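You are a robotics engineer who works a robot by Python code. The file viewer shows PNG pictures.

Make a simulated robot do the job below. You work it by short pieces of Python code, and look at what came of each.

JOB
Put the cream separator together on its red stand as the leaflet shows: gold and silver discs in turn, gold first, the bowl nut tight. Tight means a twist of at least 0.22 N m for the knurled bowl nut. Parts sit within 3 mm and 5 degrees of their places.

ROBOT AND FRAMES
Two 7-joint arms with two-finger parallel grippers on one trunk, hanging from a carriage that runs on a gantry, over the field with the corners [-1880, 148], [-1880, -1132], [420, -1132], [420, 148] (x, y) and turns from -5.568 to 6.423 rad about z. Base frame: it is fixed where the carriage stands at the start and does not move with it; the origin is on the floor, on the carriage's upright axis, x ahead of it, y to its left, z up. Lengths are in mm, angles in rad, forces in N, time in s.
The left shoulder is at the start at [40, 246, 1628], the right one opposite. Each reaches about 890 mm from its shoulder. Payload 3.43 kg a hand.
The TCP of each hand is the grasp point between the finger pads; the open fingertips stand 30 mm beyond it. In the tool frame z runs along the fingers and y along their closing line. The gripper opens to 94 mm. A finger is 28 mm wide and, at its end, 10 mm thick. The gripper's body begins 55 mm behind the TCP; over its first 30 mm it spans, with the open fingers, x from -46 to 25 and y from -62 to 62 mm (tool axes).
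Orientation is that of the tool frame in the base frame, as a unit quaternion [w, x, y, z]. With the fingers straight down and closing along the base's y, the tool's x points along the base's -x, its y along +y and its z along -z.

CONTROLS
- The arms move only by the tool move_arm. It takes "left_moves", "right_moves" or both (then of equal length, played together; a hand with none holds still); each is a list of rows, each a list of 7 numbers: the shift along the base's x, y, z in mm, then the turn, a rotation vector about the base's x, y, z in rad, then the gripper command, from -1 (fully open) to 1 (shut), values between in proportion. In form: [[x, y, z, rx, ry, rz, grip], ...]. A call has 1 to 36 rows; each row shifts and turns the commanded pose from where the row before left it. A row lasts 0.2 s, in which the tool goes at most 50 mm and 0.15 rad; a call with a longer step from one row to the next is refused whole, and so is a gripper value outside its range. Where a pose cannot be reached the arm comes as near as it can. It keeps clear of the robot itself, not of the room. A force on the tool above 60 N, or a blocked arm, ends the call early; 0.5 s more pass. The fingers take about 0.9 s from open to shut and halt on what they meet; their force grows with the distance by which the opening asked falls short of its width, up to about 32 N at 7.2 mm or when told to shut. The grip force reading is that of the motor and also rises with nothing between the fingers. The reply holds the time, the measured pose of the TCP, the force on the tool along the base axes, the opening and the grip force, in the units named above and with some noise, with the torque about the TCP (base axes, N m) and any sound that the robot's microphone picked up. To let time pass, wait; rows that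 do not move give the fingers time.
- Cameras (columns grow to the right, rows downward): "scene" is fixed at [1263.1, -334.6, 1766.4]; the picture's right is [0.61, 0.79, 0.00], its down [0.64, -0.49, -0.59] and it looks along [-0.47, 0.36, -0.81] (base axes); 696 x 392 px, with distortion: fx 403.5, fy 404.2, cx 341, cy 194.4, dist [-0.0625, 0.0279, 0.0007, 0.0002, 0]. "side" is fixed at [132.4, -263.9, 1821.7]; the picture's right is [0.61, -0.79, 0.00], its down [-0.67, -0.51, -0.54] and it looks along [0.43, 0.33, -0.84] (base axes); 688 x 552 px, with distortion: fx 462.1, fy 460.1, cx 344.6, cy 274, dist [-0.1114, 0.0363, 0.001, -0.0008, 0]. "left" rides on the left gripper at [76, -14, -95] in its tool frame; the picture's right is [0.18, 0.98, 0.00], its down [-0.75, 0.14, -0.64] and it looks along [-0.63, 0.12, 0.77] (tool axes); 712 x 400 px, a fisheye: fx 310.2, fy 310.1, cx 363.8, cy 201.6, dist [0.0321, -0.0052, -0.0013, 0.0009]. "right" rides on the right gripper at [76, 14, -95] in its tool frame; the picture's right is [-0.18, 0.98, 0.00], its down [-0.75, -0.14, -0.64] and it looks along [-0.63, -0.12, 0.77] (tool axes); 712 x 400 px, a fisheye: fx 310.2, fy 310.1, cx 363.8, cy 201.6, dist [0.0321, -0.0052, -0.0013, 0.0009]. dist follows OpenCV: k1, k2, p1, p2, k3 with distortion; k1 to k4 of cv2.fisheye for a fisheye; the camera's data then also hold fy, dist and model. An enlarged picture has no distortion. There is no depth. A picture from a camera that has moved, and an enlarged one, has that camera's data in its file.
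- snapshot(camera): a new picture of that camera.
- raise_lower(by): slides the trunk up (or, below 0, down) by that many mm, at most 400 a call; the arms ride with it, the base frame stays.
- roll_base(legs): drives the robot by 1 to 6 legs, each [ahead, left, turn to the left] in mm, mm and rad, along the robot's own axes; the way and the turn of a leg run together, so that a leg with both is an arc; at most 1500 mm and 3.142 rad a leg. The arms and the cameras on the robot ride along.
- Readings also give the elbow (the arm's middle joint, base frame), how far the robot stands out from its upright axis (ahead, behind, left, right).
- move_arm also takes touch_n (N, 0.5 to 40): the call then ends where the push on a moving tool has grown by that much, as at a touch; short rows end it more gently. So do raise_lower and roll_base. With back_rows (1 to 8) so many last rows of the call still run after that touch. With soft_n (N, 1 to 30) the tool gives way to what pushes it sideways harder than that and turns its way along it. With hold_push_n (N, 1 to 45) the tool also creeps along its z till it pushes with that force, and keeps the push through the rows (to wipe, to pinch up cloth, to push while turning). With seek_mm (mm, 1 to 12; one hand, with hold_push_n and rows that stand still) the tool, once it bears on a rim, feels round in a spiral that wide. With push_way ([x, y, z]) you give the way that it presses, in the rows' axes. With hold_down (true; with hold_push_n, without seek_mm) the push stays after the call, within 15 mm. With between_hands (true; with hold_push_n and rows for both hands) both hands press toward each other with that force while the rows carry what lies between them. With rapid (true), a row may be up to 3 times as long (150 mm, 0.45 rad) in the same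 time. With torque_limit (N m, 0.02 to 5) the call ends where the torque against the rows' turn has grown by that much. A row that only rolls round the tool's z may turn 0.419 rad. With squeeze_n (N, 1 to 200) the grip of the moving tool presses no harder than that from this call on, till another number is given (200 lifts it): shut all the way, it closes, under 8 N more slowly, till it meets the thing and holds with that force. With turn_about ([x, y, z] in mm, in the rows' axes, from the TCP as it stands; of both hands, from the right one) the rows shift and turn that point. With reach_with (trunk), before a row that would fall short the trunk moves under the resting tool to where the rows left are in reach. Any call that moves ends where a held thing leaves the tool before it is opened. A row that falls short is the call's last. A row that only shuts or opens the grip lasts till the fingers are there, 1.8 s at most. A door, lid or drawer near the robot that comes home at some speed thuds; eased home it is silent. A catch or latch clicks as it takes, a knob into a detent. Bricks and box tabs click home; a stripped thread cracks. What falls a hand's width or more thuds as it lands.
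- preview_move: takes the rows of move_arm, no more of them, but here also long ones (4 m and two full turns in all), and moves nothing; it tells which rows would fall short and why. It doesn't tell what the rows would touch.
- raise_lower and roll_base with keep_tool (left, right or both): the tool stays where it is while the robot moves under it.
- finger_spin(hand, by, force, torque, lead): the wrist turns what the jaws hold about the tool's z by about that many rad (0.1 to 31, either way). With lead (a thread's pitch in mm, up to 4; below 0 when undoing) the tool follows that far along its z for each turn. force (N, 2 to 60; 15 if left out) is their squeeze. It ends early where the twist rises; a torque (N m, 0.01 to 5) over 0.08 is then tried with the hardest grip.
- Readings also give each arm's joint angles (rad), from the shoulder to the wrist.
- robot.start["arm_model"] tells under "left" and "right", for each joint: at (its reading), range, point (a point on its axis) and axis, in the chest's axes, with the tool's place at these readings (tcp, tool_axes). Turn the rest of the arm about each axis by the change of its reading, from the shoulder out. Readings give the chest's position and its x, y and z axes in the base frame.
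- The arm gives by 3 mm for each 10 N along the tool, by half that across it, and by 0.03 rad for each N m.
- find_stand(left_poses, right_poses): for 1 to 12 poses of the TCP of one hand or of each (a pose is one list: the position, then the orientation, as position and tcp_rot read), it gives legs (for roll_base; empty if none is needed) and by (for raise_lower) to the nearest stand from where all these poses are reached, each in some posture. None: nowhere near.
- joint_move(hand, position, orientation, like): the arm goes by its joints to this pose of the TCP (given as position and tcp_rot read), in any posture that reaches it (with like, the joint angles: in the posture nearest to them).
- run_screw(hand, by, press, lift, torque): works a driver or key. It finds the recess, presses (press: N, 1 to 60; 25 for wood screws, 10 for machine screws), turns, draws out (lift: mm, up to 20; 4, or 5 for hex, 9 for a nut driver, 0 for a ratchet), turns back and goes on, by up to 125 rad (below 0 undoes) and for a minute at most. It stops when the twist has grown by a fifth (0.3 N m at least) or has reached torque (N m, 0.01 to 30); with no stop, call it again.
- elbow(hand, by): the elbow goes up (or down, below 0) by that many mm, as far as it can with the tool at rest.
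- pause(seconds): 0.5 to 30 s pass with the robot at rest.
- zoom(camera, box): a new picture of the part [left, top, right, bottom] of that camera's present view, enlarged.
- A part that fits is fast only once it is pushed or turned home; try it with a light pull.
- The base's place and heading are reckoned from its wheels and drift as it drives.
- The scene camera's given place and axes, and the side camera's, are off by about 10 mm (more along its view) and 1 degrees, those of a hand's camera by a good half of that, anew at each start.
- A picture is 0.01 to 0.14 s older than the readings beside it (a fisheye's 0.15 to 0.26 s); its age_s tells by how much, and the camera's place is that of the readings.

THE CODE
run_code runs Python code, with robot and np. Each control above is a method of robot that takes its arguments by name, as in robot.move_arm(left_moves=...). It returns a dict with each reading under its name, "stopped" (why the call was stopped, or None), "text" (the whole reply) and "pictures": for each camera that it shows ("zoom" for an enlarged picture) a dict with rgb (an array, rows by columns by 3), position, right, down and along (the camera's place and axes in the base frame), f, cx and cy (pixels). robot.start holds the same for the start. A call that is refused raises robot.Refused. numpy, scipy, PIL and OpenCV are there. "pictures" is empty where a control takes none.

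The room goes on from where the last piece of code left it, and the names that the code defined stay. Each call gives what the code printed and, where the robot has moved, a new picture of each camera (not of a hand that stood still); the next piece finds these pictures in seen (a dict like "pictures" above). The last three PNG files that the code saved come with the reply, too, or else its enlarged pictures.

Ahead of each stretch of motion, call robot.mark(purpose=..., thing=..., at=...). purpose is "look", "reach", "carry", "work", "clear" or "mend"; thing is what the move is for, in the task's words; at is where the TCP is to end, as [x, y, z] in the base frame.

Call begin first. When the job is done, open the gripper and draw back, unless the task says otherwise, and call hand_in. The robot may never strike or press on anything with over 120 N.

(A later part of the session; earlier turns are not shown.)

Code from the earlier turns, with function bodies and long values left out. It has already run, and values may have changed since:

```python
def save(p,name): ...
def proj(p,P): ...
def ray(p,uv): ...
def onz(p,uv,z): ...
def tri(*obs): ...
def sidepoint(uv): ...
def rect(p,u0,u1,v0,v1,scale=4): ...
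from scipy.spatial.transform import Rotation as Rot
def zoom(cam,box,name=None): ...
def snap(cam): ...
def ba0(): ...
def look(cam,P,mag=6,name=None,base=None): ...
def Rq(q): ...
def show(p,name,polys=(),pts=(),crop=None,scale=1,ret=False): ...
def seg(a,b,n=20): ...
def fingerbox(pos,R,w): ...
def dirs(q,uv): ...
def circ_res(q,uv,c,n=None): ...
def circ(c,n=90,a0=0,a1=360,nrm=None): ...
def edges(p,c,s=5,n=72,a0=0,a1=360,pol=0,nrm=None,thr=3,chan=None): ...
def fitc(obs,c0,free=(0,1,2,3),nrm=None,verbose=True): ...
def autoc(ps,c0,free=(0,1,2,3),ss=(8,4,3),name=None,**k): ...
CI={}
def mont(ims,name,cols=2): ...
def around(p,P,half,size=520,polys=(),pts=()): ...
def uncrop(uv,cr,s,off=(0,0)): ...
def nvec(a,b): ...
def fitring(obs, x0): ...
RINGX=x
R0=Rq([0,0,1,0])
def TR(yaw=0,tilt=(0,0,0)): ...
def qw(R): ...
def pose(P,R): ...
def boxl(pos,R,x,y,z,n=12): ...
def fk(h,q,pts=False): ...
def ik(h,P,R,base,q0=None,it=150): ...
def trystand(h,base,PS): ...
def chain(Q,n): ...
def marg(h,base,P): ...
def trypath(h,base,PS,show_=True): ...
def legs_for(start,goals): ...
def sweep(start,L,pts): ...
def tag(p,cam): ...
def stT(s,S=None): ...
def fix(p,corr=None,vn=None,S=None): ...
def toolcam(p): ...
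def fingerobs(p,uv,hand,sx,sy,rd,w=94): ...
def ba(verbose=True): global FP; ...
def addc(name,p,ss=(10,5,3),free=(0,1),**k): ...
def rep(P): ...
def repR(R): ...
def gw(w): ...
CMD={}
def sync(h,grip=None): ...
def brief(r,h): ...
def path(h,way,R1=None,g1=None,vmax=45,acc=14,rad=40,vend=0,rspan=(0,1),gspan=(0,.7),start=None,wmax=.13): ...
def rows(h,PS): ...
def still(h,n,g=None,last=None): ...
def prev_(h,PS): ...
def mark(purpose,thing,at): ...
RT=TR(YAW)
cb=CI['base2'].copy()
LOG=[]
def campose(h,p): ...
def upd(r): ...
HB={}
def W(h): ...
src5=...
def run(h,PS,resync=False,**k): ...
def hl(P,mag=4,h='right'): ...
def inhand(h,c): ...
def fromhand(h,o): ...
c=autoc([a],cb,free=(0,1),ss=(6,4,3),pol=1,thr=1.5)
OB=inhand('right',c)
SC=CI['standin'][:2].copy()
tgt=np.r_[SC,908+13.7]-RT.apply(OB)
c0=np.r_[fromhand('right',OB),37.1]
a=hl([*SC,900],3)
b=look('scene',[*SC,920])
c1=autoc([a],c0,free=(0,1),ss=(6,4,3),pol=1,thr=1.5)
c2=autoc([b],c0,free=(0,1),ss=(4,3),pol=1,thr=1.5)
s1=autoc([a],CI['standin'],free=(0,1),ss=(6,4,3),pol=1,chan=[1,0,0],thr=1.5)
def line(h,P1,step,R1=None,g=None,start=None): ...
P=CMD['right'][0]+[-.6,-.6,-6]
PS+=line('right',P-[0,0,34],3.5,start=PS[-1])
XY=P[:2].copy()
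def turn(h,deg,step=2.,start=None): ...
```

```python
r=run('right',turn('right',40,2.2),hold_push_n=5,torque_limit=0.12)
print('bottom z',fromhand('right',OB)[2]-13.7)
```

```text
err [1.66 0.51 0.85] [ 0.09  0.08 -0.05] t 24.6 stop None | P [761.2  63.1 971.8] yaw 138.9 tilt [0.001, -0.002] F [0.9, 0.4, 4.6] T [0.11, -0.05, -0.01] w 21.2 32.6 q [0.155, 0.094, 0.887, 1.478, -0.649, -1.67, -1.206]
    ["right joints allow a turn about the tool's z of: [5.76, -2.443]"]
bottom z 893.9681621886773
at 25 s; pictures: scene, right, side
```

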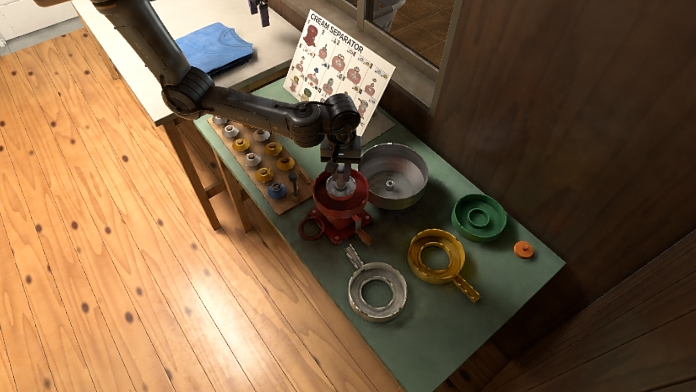

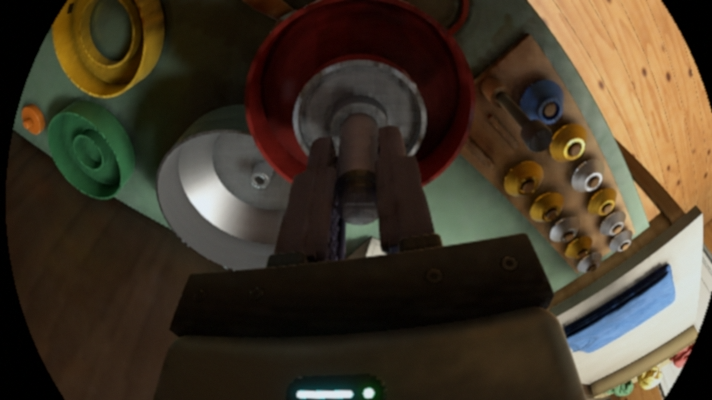

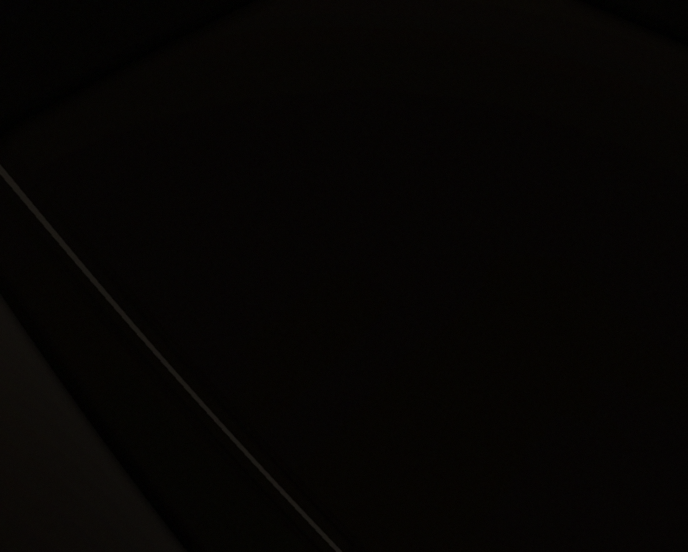

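```python
def relcheck(c0,name='b.png',pol=1,chan=None,mag=3,h='right'):
    a=hl([*SC,900],mag,h); b=look('scene',[*SC,c0[2]])
    c1=autoc([a],c0,free=(0,1),ss=(6,4,3),pol=pol,chan=chan,thr=1.5); c2=autoc([b],c0,free=(0,1),ss=(5,3,3),pol=pol,chan=chan,thr=1.5)
    s1=autoc([a],CI['standin'],free=(0,1),ss=(10,6,3),pol=1,chan=[1,0,0],thr=1.2); s2=autoc([b],CI['standin'],free=(0,1),ss=(3,),pol=1,chan=[1,0,0],thr=1.2)
    print('expected',c0,'| rel hand',c1[:2]-s1[:2],'rel scene',c2[:2]-s2[:2])
    mont([show(a,None,[circ(c1,60),circ(s1,90)],ret=True),around(b,[*SC,(c0[2]+890)/2],85,700,[circ(c2,60),circ(s2,90)])],name); return a,b,c1,c2,s1,s2
o=relcheck(np.r_[fromhand('right',OB),37.1])
autoc([o[0]],o[2],free=(0,1,2),ss=(3,),pol=1,thr=1.5); autoc([o[1]],o[3],free=(0,1,2),ss=(3,),pol=1,thr=1.5)
print([ (h,p.round(1),(q*57.3).round(2)) for h,p,q in LOG if h=='right'])
```

```text
circle [761.07  62.68 907.67  37.1 ] [('right', 53, 0.53)]
  circle [759.61  63.02 907.67  37.1 ] [('scene', 59, 0.28)]
  circle [759.61  63.02 907.67  37.1 ] [('scene', 59, 0.28)]
  circle [761.16  62.56 894.18  71.83] [('right', 52, 0.44)]
  circle [759.78  62.84 894.18  71.83] [('scene', 60, 0.18)]
expected [761.04  62.66 907.67  37.1 ] | rel hand [-0.09  0.12] rel scene [-0.17  0.18]
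crop scene (158, 19, 533, 390) 1.86
  circle [761.2   62.56 908.37  37.1 ] [('right', 53, 0.14)]
  circle [760.89  62.02 909.85  37.1 ] [('scene', 59, 0.19)]
[('right', array([-0.5, -0.5,  0.5]), array([-0.01,  0.06, -0.11])), ('right', array([-1.9,  1. , -0.2]), array([ 0.06, -0.02, -0.25])), ('right', array([-1.3,  1.2,  0.5]), array([-0.01,  0.05, -0.12])), ('right', array([ 1.2,  1.9, -1.7]), array([ 0.12, -0.03, -0.11])), ('right', array([-1.4,  2.7, -1.1]), array([ 0.05, -0.03, -0.31]))]
at 25 s; pictures: b.png
```

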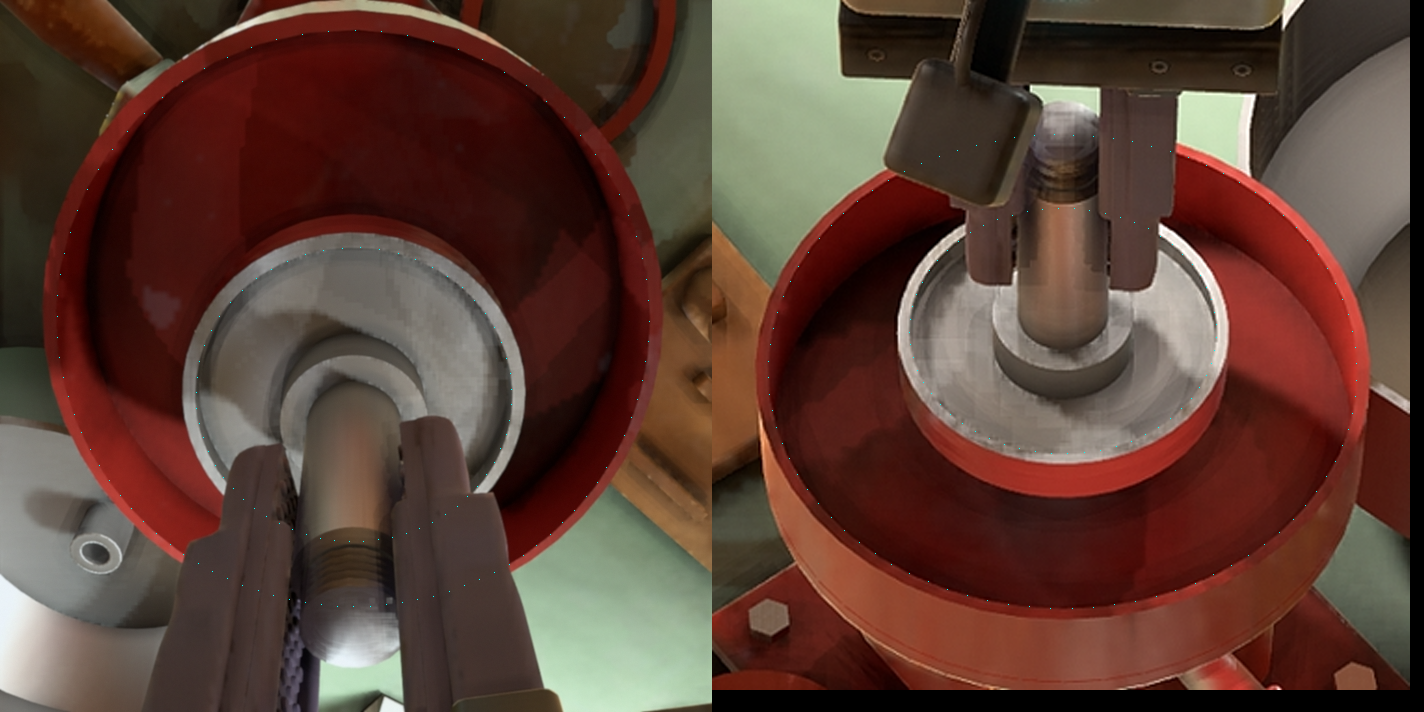

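```python
r=run('right',turn('right',36,1.8),hold_push_n=5,torque_limit=0.12)
print('bottom z',fromhand('right',OB)[2]-13.7)
```

```text
err [ 0.22  0.12 -8.81] [ 0.26 -0.08 -2.67] t 29.1 stop stopped in row 20 (right hand): the torque grew by the amount asked; the commanded pose is now the measured one | P [759.7  62.7 962.1] yaw 172.3 tilt [-0.001, -0.005] F [1.5, 0.3, -1.3] T [-0.02, 0.04, -0.01] w 21.2 31.4 q [0.169, 0.134, 0.909, 1.401, -0.911, -1.632, -1.552]
    ["right joints allow a turn about the tool's z of: [6.283, -1.92]", 'stopped in row 20 (right hand): the torque grew by the amount asked; the commanded pose is now the measured one']
bottom z 884.3052118611646
at 29 s; pictures: scene, right, side
```

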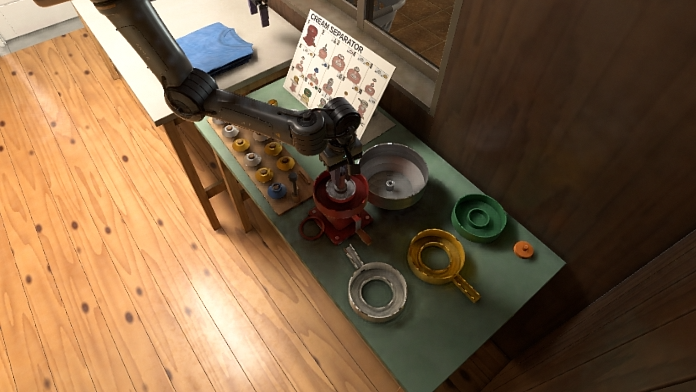

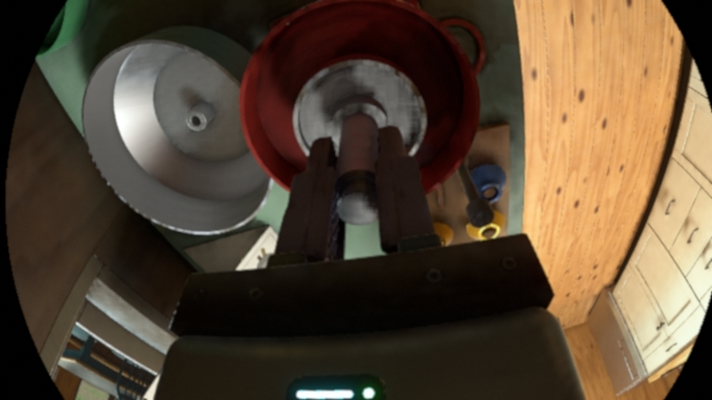

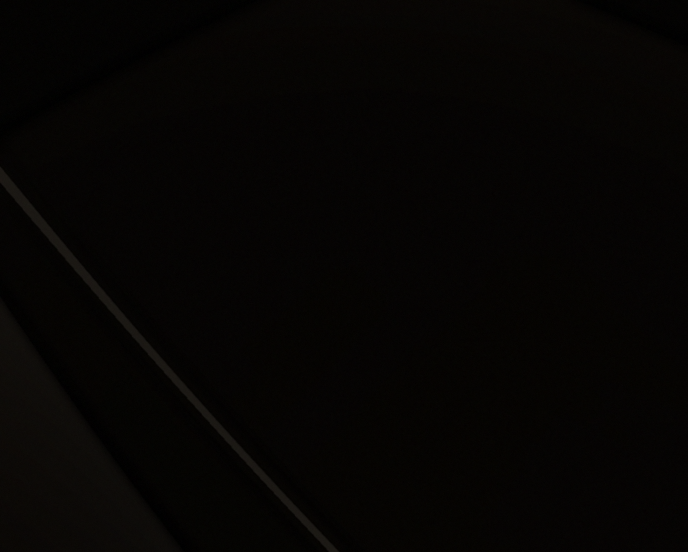

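```python
P,R=W('right'); Rz=TR(172.0)
r=run('right',line('right',[*P[:2],945],3,R1=Rz),touch_n=10)
print('bottom z',fromhand('right',OB)[2]-13.7)
o=relcheck(np.r_[fromhand('right',OB),37.1])
autoc([o[0],o[1]],o[3],free=(0,1,2),ss=(3,),pol=1,thr=1.5); autoc([o[1]],np.r_[SC,o[3][2:]],free=(2,),ss=(3,),pol=1,thr=1.5)
```

```text
err [0.87 0.34 4.44] [0.06 0.17 0.35] t 31.0 stop stopped in row 6 (right hand): the force on the tool changed by as much as was asked; the commanded pose now lies on the row's line, as far along as the tool got | P [760.6  63.  949.4] yaw 172.3 tilt [0.003, -0.001] F [-0.4, 1.4, -0.3] T [0.02, -0.01, 0.01] w 21.2 32.4 q [0.15, 0.159, 0.873, 1.361, -0.892, -1.587, -1.534]
    ["right joints allow a turn about the tool's z of: [6.283, -2.094]", "stopped in row 6 (right hand): the force on the tool changed by as much as was asked; the commanded pose now lies on the row's line, as far along as the tool got"]
bottom z 871.6455484120215
  circle [760.65  62.67 885.35  37.1 ] [('right', 49, 0.46)]
  circle [759.86  62.69 885.35  37.1 ] [('scene', 56, 0.19)]
  circle [759.86  62.69 885.35  37.1 ] [('scene', 56, 0.18)]
  circle [759.53  63.12 894.18  71.83] [('right', 33, 0.84)]
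  circle [759.74  62.82 894.18  71.83] [('scene', 55, 0.18)]
expected [760.66  62.64 885.35  37.1 ] | rel hand [ 1.12 -0.45] rel scene [ 0.12 -0.13]
crop scene (159, 5, 532, 378) 1.88
  circle [760.23  62.63 885.77  37.1 ] [('right', 34, 0.83), ('scene', 56, 0.33)]
  circle [759.65  62.88 884.99  37.1 ] [('scene', 56, 0.2)]
at 31 s; pictures: scene, right, side, b.png
```

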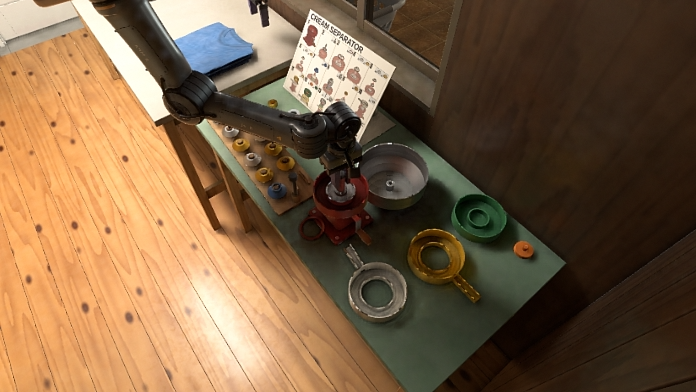

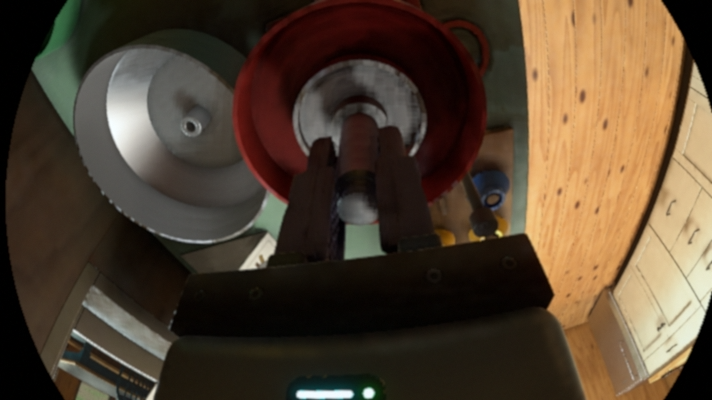

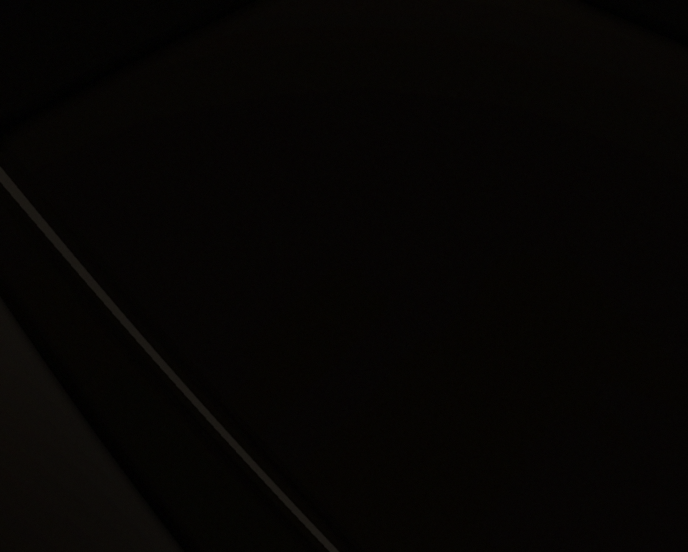

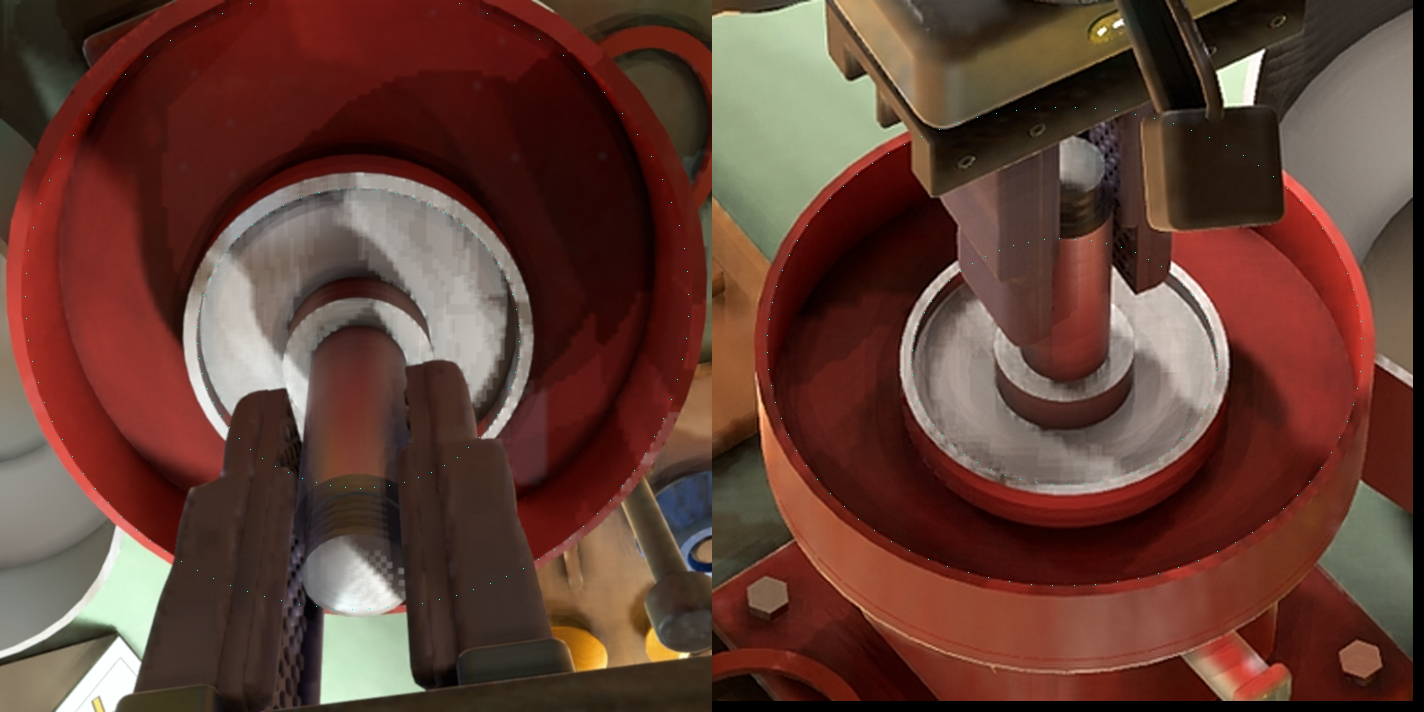

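```python
src6='''
def boxp(x,y,z,d=4):
    g=[np.linspace(a,b,max(2,int(abs(b-a)/d)+1)) for a,b in(x,y,z)]; X=np.stack(np.meshgrid(*g,indexing='ij'),-1).reshape(-1,3)
    return X[np.any([(X[:,k]==g[k][0])|(X[:,k]==g[k][-1]) for k in range(3)],0)]
def gpts(w,h='right'):
    s=1 if h=='right' else -1; L={}
    L['fingers']=np.vstack([boxp((-14,14),(k*w/2,k*(w/2+10)),(10,30),3) for k in(-1,1)]+[boxp((-15,15),(k*w/2,k*(w/2+16)),(-55,10)) for k in(-1,1)])
    L['body']=np.vstack([boxp((-25,25),(-52,52),(-105,-55)),boxp((-46,-25),(-16,16),(-98,-55),3),boxp((-38,38),(-38,38),(-150,-105),8),boxp((-50,50),(-55,55),(-240,-150),10)])
    L['cam']=boxp((66,108),(14*s-18,14*s+22),(-135,-88),6)
    return L
def sdcyl(X,c):
    x,y,z0,z1,r=c[:5]; rr=np.hypot(X[:,0]-x,X[:,1]-y); a=rr-r
    if len(c)>5: a=np.maximum(a,c[5]-rr)
    b=np.maximum(z0-X[:,2],X[:,2]-z1); return np.hypot(np.maximum(a,0),np.maximum(b,0))+np.minimum(np.maximum(a,b),0)
def clear(h,PS,held=None,skip=(),w=None,lim=25):
    best={}; prev=CMD[h]
    for i,(P,R,g) in enumerate(PS):
        for s in(.33,.66,1):
            Pm=prev[0]+(P-prev[0])*s; Rm=Rot.from_rotvec((R*prev[1].inv()).as_rotvec()*s)*prev[1]
            L=gpts(w if w else (1-min(g,prev[2]))*47,h)
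            if held is not None: L['held']=held
            for k,X in L.items():
                X=Pm+Rm.apply(X)
                for n,c in OBS.items():
                    if n in skip: continue
                    d=(c(X) if callable(c) else sdcyl(X,c)).min()
                    if d<best.get((k,n),(lim,))[0]: best[k,n]=(round(float(d),1),i)
        prev=(P,R,g)
    print('clearance',best)
def leaflet(X):
    d=(258+(X[:,2]-750)*.545-(X[:,0]-580)*.028-X[:,1])*.878; return np.maximum.reduce([d,X[:,2]-1020,X[:,0]-585,145-X[:,0]])
'''
exec(src6)
OBS={'stand':(*SC,860,894.2,75,71.8),'standfloor':(*SC,860,867,75),'tray':(*SC,871,885,40,37.1),'tube':(*SC,871,960,11),'plug':(631.5,-9,758,878,12.5),'tank':(773,244.6,790,850,105,102),'column':(*SC,760,860,50),'hood':(366.6,164.3,750,816,36),'leaflet':leaflet,'table':lambda X:X[:,2]-749.6,'wall':lambda X:490-X[:,1]}
nR=nvec(*RINGX[5:]); RC=RINGX[:3]-2*nR
def ringpose(RC,tilt,yaw=88.4,low=750.6):
    R=Rot.from_euler('z',yaw-90,degrees=True)*TR(90,(tilt,0,0)); ax=R.apply([0,0,1]); tipz=low+14*np.sin(np.radians(tilt))
    s=(tipz-RC[2])/ax[2]; return RC+ax*(s-30),R,ax,s
for t in(18,20,22,24):
    G,Rg,ax,s=ringpose(RC,t); old=CMD['right']; CMD['right']=[G-ax*100,Rg,gw(86)]; print(t,G,round(s,1),end=' '); clear('right',line('right',G,20),lim=15); CMD['right']=old
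G,Rg,ax,s=ringpose(RC,22)
P=CMD['right'][0]
PS0=still('right',1,gw(86))
PS=path('right',[[*P[:2],1008,25],[748,-70,1000,50],[*(G-ax*125),40],G-ax*45],Rg,start=PS0[-1],rspan=(.12,.72))
clear('right',PS0+PS); prev_('right',PS0+PS+line('right',G,20,start=PS[-1]))
```

```text
18 [742.42 -36.88 783.46] 4.0 clearance {('body', 'stand'): (1.8, 5), ('body', 'standfloor'): (1.8, 5), ('fingers', 'table'): (1.0, 5)}
20 [742.39 -37.89 783.58] 3.6 clearance {('body', 'stand'): (4.9, 5), ('body', 'standfloor'): (4.9, 5), ('fingers', 'table'): (1.0, 5)}
22 [742.36 -38.92 783.66] 3.1 clearance {('body', 'stand'): (7.9, 5), ('body', 'standfloor'): (7.9, 5), ('fingers', 'table'): (1.0, 5)}
24 [742.33 -39.96 783.7 ] 2.7 clearance {('fingers', 'table'): (1.0, 5), ('body', 'stand'): (10.9, 5), ('body', 'standfloor'): (10.9, 5)}
clearance {('fingers', 'tube'): (17.6, 6), ('body', 'stand'): (22.1, 19)}
preview 23 every row is in reach
at 31 s; pictures: scene, side
```

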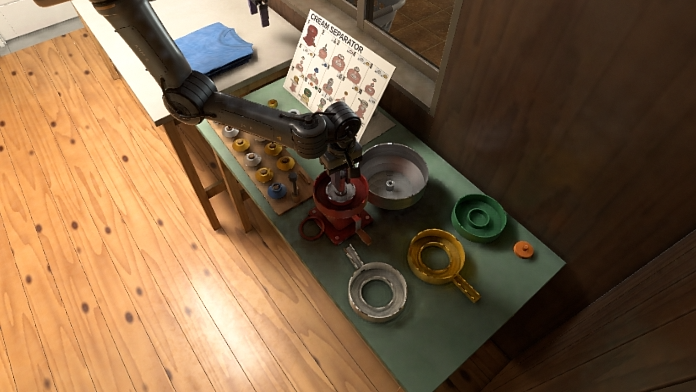

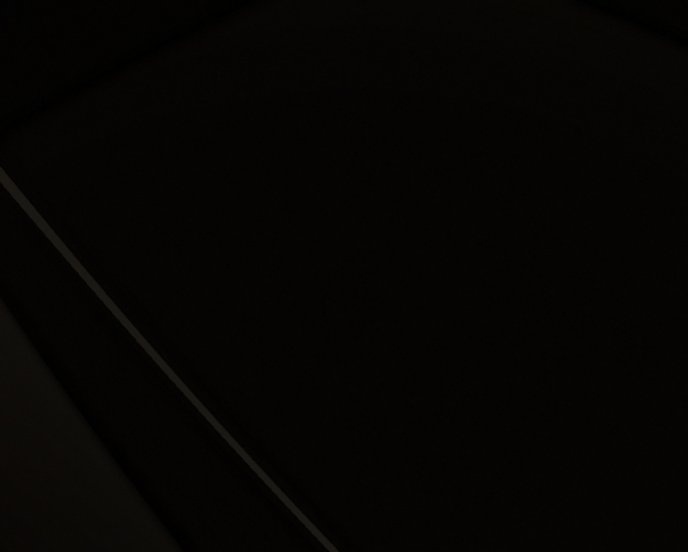

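```python
G,Rg,ax,s=ringpose(RC,21)
mark('clear','bowl base',[*P[:2],1000])
r=run('right',still('right',1,gw(36)))
mark('reach','sealing ring',G)
PS=path('right',[[*P[:2],1008,25],[748,-70,1000,50],[*(G-ax*125),40],G-ax*40],Rg,gw(86),rspan=(.12,.72),gspan=(0,1))
r=run('right',PS)
a=hl(RC,3.5); b=look('scene',RC+[0,0,25])
Pm,Rm=W('right'); x=RINGX
L=[circ(np.r_[x[:4]],60,nrm=nR),circ(np.r_[x[:3],x[4]],60,nrm=nR)]+fingerbox(Pm,Rm,87.5)
mont([show(a,None,L,ret=True),show(b,None,L,scale=1.5,ret=True)],'b.png')
```

```text
err [-0.03 -0.19  0.05] [-0.   -0.04 -0.01] t 31.5 stop None | P [760.6  62.8 949.5] yaw 172.3 tilt [0.002, -0.001] F [0.5, -0.1, 0.3] T [0.02, -0.01, 0.03] w 36.2 0.1 q [0.148, 0.161, 0.873, 1.361, -0.892, -1.587, -1.534]
    ["right joints allow a turn about the tool's z of: [6.283, -2.094]"]
err [-0.14 -1.18  0.02] [-0.09  0.35 -0.25] t 35.8 stop None | P [741.8 -53.9 821. ] yaw 88.0 tilt [-0.006, -0.357] F [-0.1, -0.3, 0.2] T [-0.01, 0.01, -0.01] w 86.4 0.2 q [0.211, -0.145, 1.553, 1.304, -0.382, -1.161, -1.274]
    ["right joints allow a turn about the tool's z of: [6.283, -4.189]"]
at 36 s; pictures: scene, right, side
```

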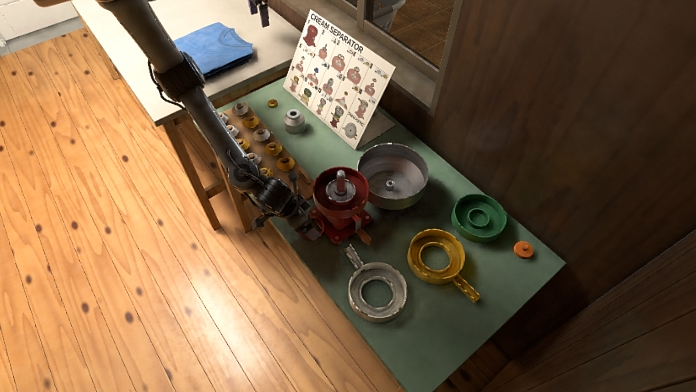

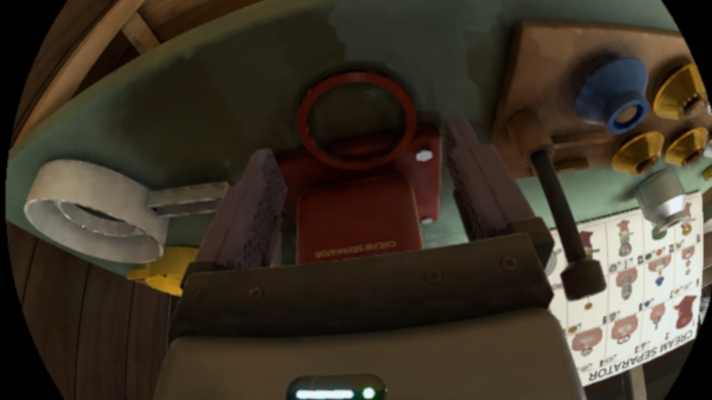

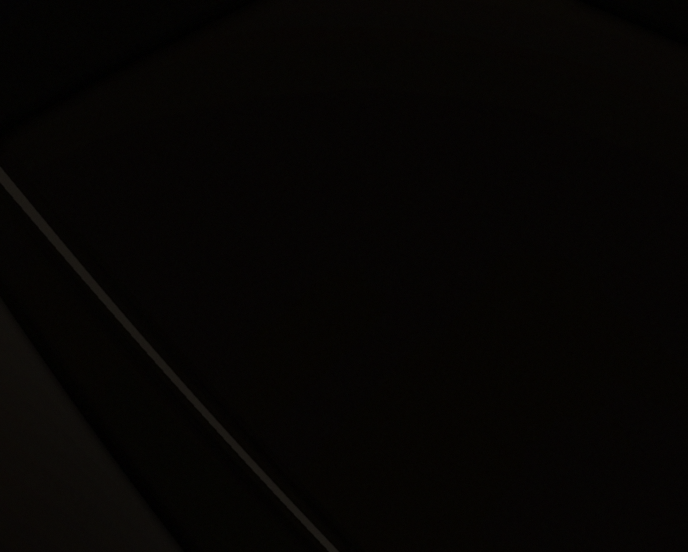

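```python
def bright(im,g=.6): return (255*(im/255.)**g).astype(np.uint8)
mont([bright(show(a,None,L,scale=1.3,ret=True)),bright(around(b,RC+[0,0,40],85,800,L))],'b.png')
```

```text
crop scene (168, 0, 530, 357) 2.21
at 36 s; pictures: b.png
```

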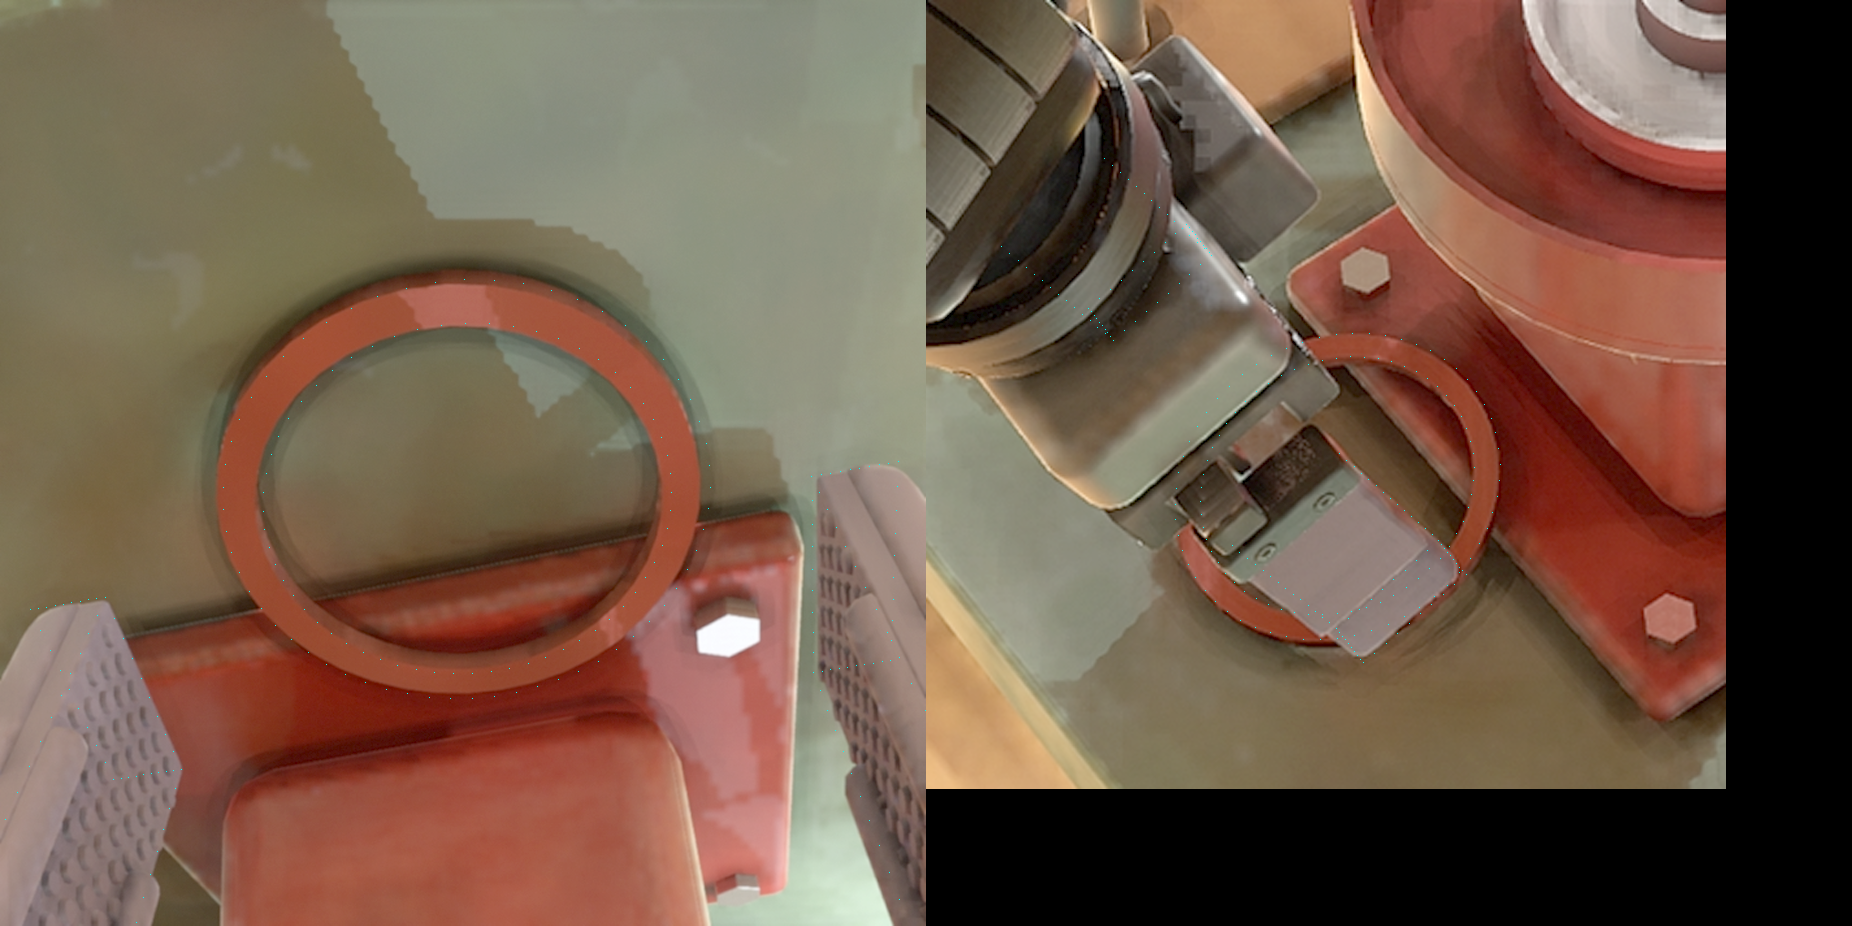

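```python
PS=line('right',G-ax*8,5); PS+=line('right',G+ax*3,2,start=PS[-1])
r=run('right',PS,touch_n=3)
Pm,Rm=W('right'); print('low corner z',(Pm+Rm.apply([14,0,30]))[2],'along axis past G',(Pm-G)@ax)
a=hl(RC,3)
mont([bright(show(a,None,L[:2]+fingerbox(Pm,Rm,87.5),scale=1.3,ret=True))],'b.png',1)
```

```text
err [-0.17 -2.1   1.19] [-0.09  0.21 -0.28] t 39.0 stop stopped in row 13 (right hand): the force on the tool changed by as much as was asked; the commanded pose now lies on the row's line, as far along as the tool got | P [742.2 -39.4 782. ] yaw 88.0 tilt [-0.008, -0.357] F [0.0, -0.3, 0.3] T [-0.01, -0.04, -0.01] w 86.4 0.5 q [0.194, -0.073, 1.491, 1.105, -0.321, -1.025, -1.286]
    ["right joints allow a turn about the tool's z of: [6.109, -4.887]", "stopped in row 13 (right hand): the force on the tool changed by as much as was asked; the commanded pose now lies on the row's line, as far along as the tool got"]
low corner z 748.9939046374444 along axis past G 1.1357036513564989
at 39 s; pictures: scene, right, side, b.png
```

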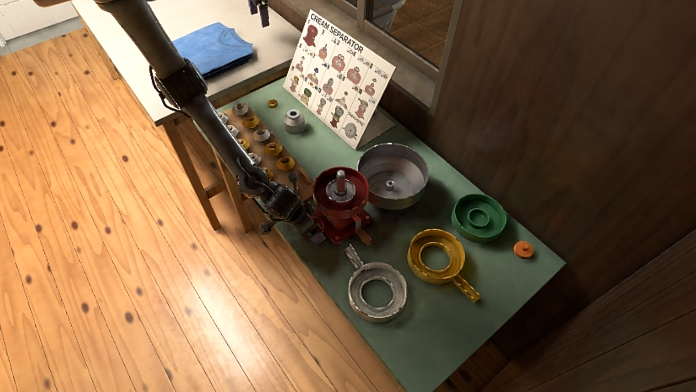

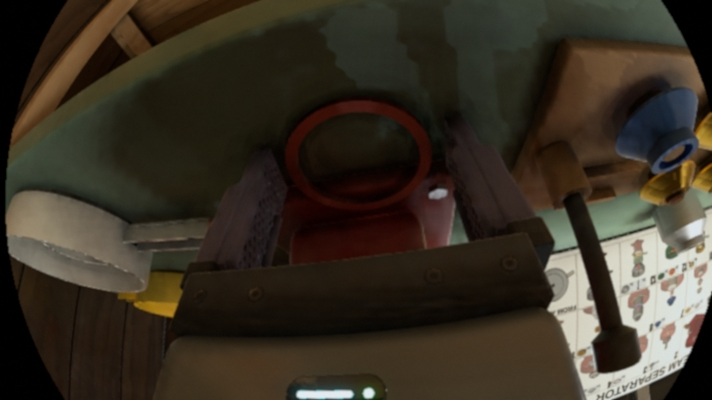

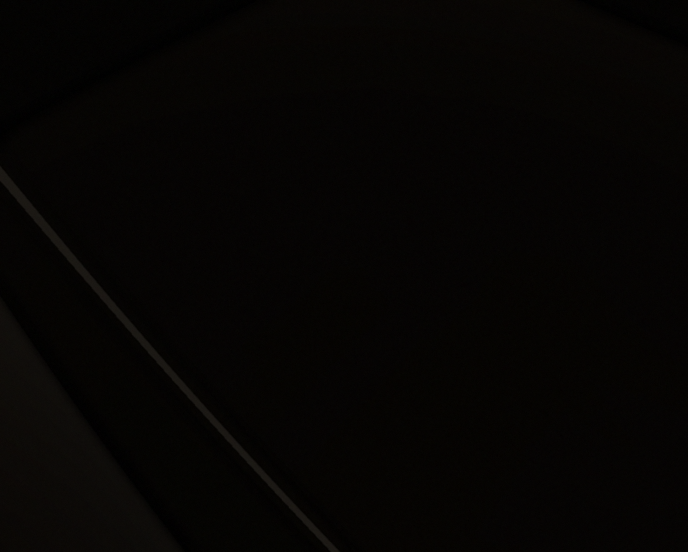

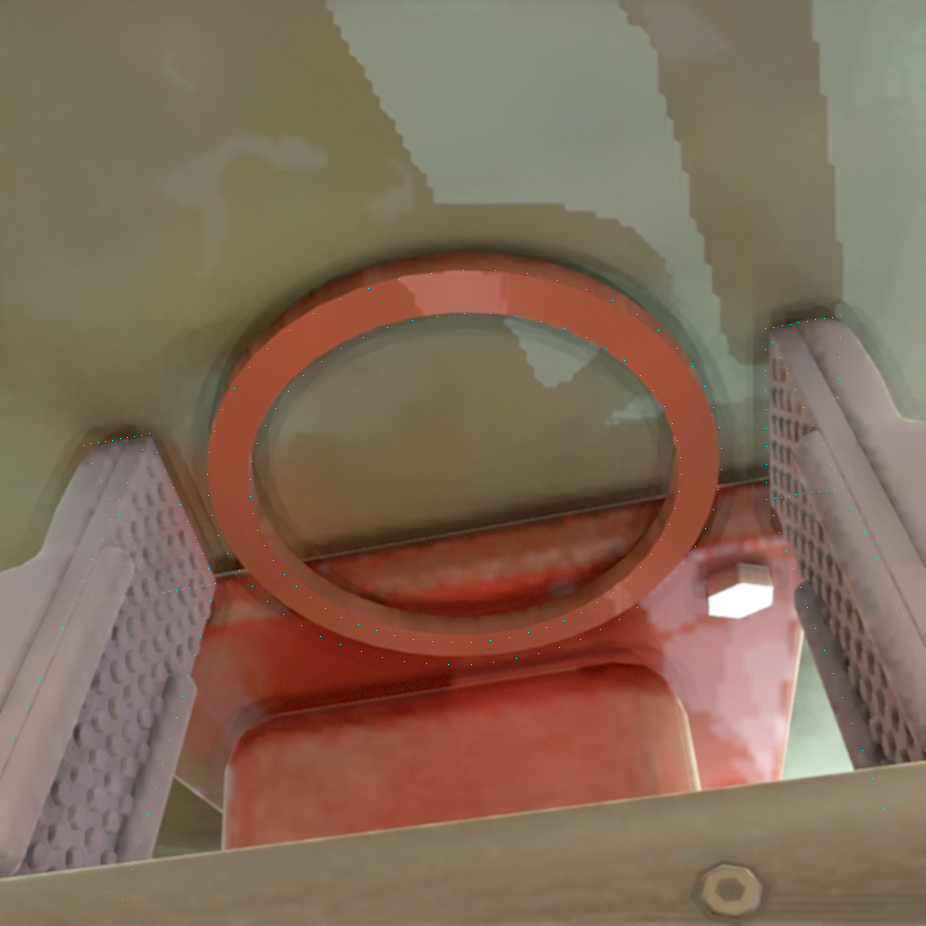

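```python
src7='''
def run(h,PS,resync=False,**k):
    C0_=CMD[h]; r=upd(robot.move_arm(**{h+'_moves':rows(h,PS)},**k))
    CMD[h]=list(PS[-1]); P,R=W(h); e=P-CMD[h][0]
    print('err',e.round(2),((R*CMD[h][1].inv()).as_rotvec()*57.3).round(2),end=' ')
    if r['stopped'] and "row's line" in r['stopped']:
        best=None; prev=C0_
        for Q in PS:
            d=Q[0]-prev[0]; s=np.clip((P-prev[0])@d/max(d@d,1e-9),0,1); X=prev[0]+s*d; dd=np.linalg.norm(P-X)
            if best is None or dd<best[0]: best=(dd,X,Rot.from_rotvec((Q[1]*prev[1].inv()).as_rotvec()*s)*prev[1],Q[2])
            prev=Q
        CMD[h]=list(best[1:])
    elif resync or r['stopped']: sync(h)
    brief(r,h); return r
def brief(r,h):
    P,R=W(h); a=R*R0.inv(); 
    print('t',r.get('time'),'stop',(r['stopped'] or '')[:110],'| P',P.round(1),'yaw %.1f'%a.as_euler('xyz',degrees=True)[2],'F',r.get(h+'_force'),'T',r.get(h+'_wrist_torque'),'w',r.get(h+'_gripper_width'),r.get(h+'_grasp_force'),'q',np.round(r.get(h+'_joint angles'),2))
    known=('time','left_','right_','trunk travel','robot x','stands out','chest ','right joints allow','left joints allow','stopped in row')
    ex=[l for l in r['text'].split('\\n') if not l.startswith(known)]
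    if ex: print('   ',ex)
'''
exec(src7)
CMD['right']=[G+ax*1.1,Rg,gw(86)]
r=run('right',line('right',G+ax*0.8,2)+still('right',1,1,[G+ax*.8,Rg,0]),squeeze_n=14)
a=hl(RC,3); Pm,Rm=W('right')
mont([bright(show(a,None,L[:2]+fingerbox(Pm,Rm,r['right_gripper_width']+1.5),scale=1.3,ret=True))],'b.png',1)
```

```text
err [-1.18 -1.96  0.07] [-0.23  0.28 -0.31] t 40.4 stop  | P [741.2 -40.1 783. ] yaw 88.0 F [0.8, -0.2, 0.2] T [0.01, -0.01, 0.02] w 71.9 13.0 q [ 0.19 -0.08  1.49  1.11 -0.32 -1.03 -1.28]
at 40 s; pictures: scene, right, side, b.png
```

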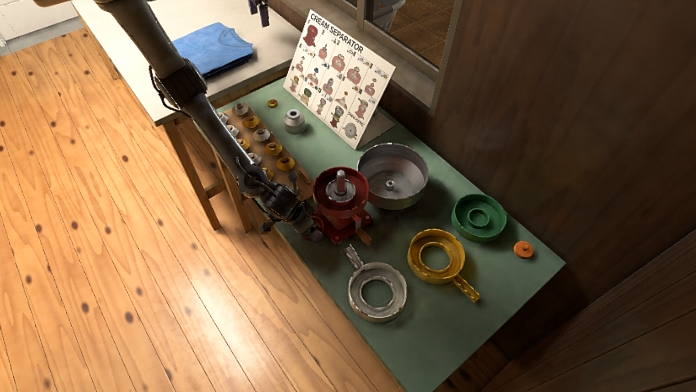

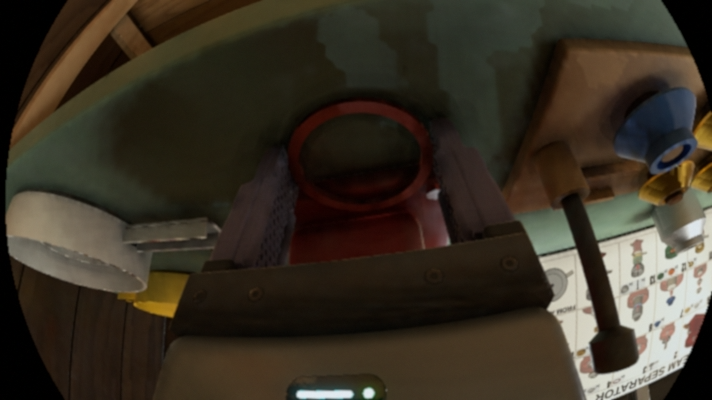

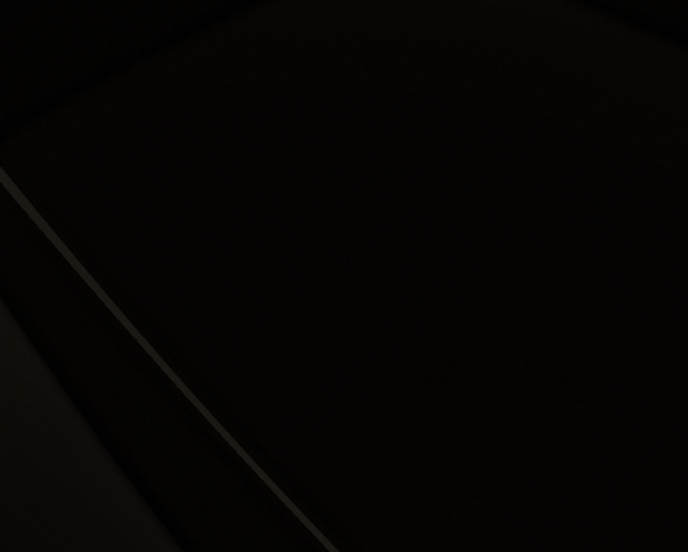

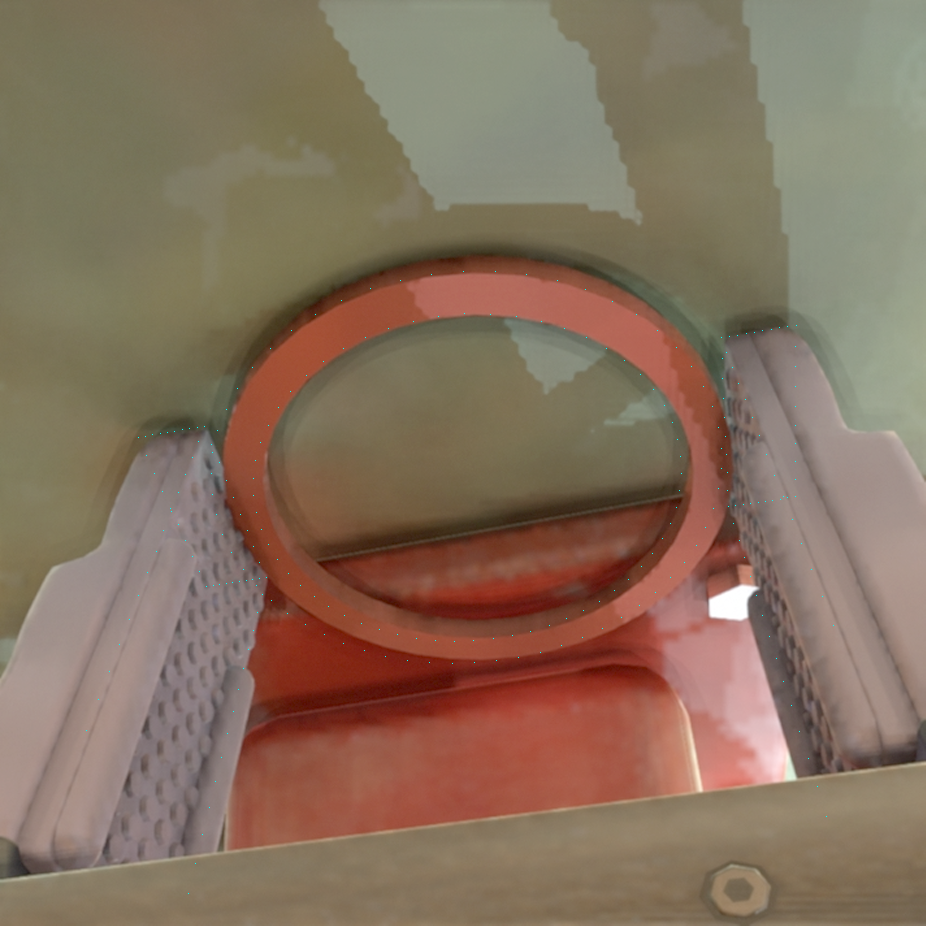

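```python
RT=TR(88.4)
ORING=np.array([0.,0,26.2]); heldR=circ([0,0,24,36.5],40); heldR=np.vstack([heldR,circ([0,0,29,36.5],40),circ([0,0,26,30.5],40)])
mark('carry','sealing ring',[*SC,915.5])
PS=path('right',[[*(G-ax*140),50],[752,-30,1022,50],[*SC,1022,28],[*SC,929]],RT,rspan=(.25,.7),vmax=40)
clear('right',PS,held=heldR,w=73,skip=('table',)); prev_('right',PS)
```

```text
clearance {('body', 'stand'): (6.4, 0), ('body', 'standfloor'): (6.4, 0), ('held', 'column'): (9.0, 0), ('held', 'stand'): (16.5, 3), ('held', 'standfloor'): (16.5, 3), ('held', 'tube'): (19.5, 14), ('fingers', 'tray'): (14.0, 14), ('held', 'tray'): (15.0, 14), ('fingers', 'stand'): (23.7, 14), ('body', 'tube'): (24.0, 14)}
preview 15 every row is in reach
at 40 s; pictures: scene, side
```

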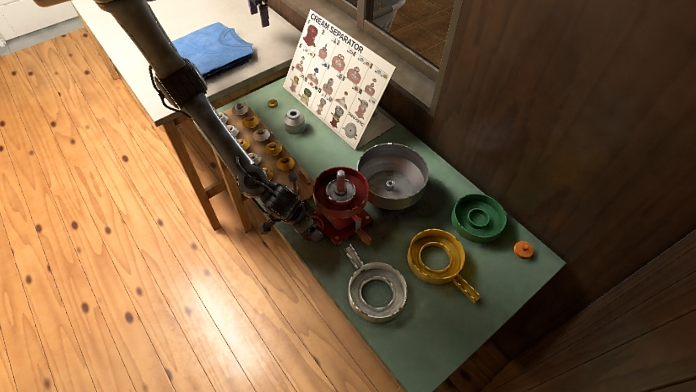

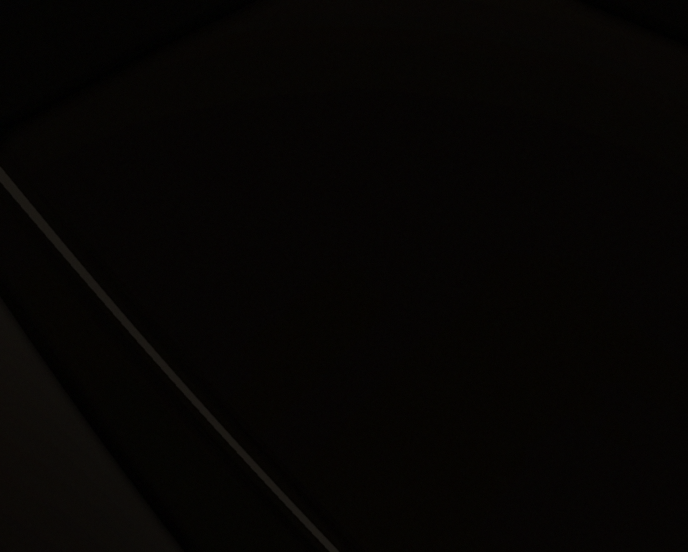

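```python
PS=path('right',[[*(G-ax*140),50],[752,-30,1022,50],[*SC,1022,28],[*SC,926]],RT,rspan=(.25,.7),vmax=36,acc=10)
r=run('right',PS)
a=hl([*SC,895],3.2); b=look('scene',[*SC,900]); Pm,Rm=W('right')
rc=fromhand('right',[0,0,24.2]); nn=nvec(0,.15)
L=[circ([*rc,36.5],60,nrm=nn),circ([*rc,30.5],60,nrm=nn),circ([*SC,885,37.1],60)]
mont([bright(show(a,None,L,scale=1.3,ret=True)),bright(around(b,[*SC,900],60,800,L))],'b.png')
```

```text
err [-0.39 -1.49  1.06] [-0.07  0.16 -0.17] t 44.3 stop  | P [759.3  61.4 927.1] yaw 88.2 F [-0.7, -0.7, -1.0] T [-0.02, -0.01, 0.04] w 71.9 12.5 q [ 0.1   0.12  0.77  1.38 -0.31 -1.54 -0.54]
crop scene (211, 61, 480, 331) 2.97
at 44 s; pictures: scene, right, side, b.png
```

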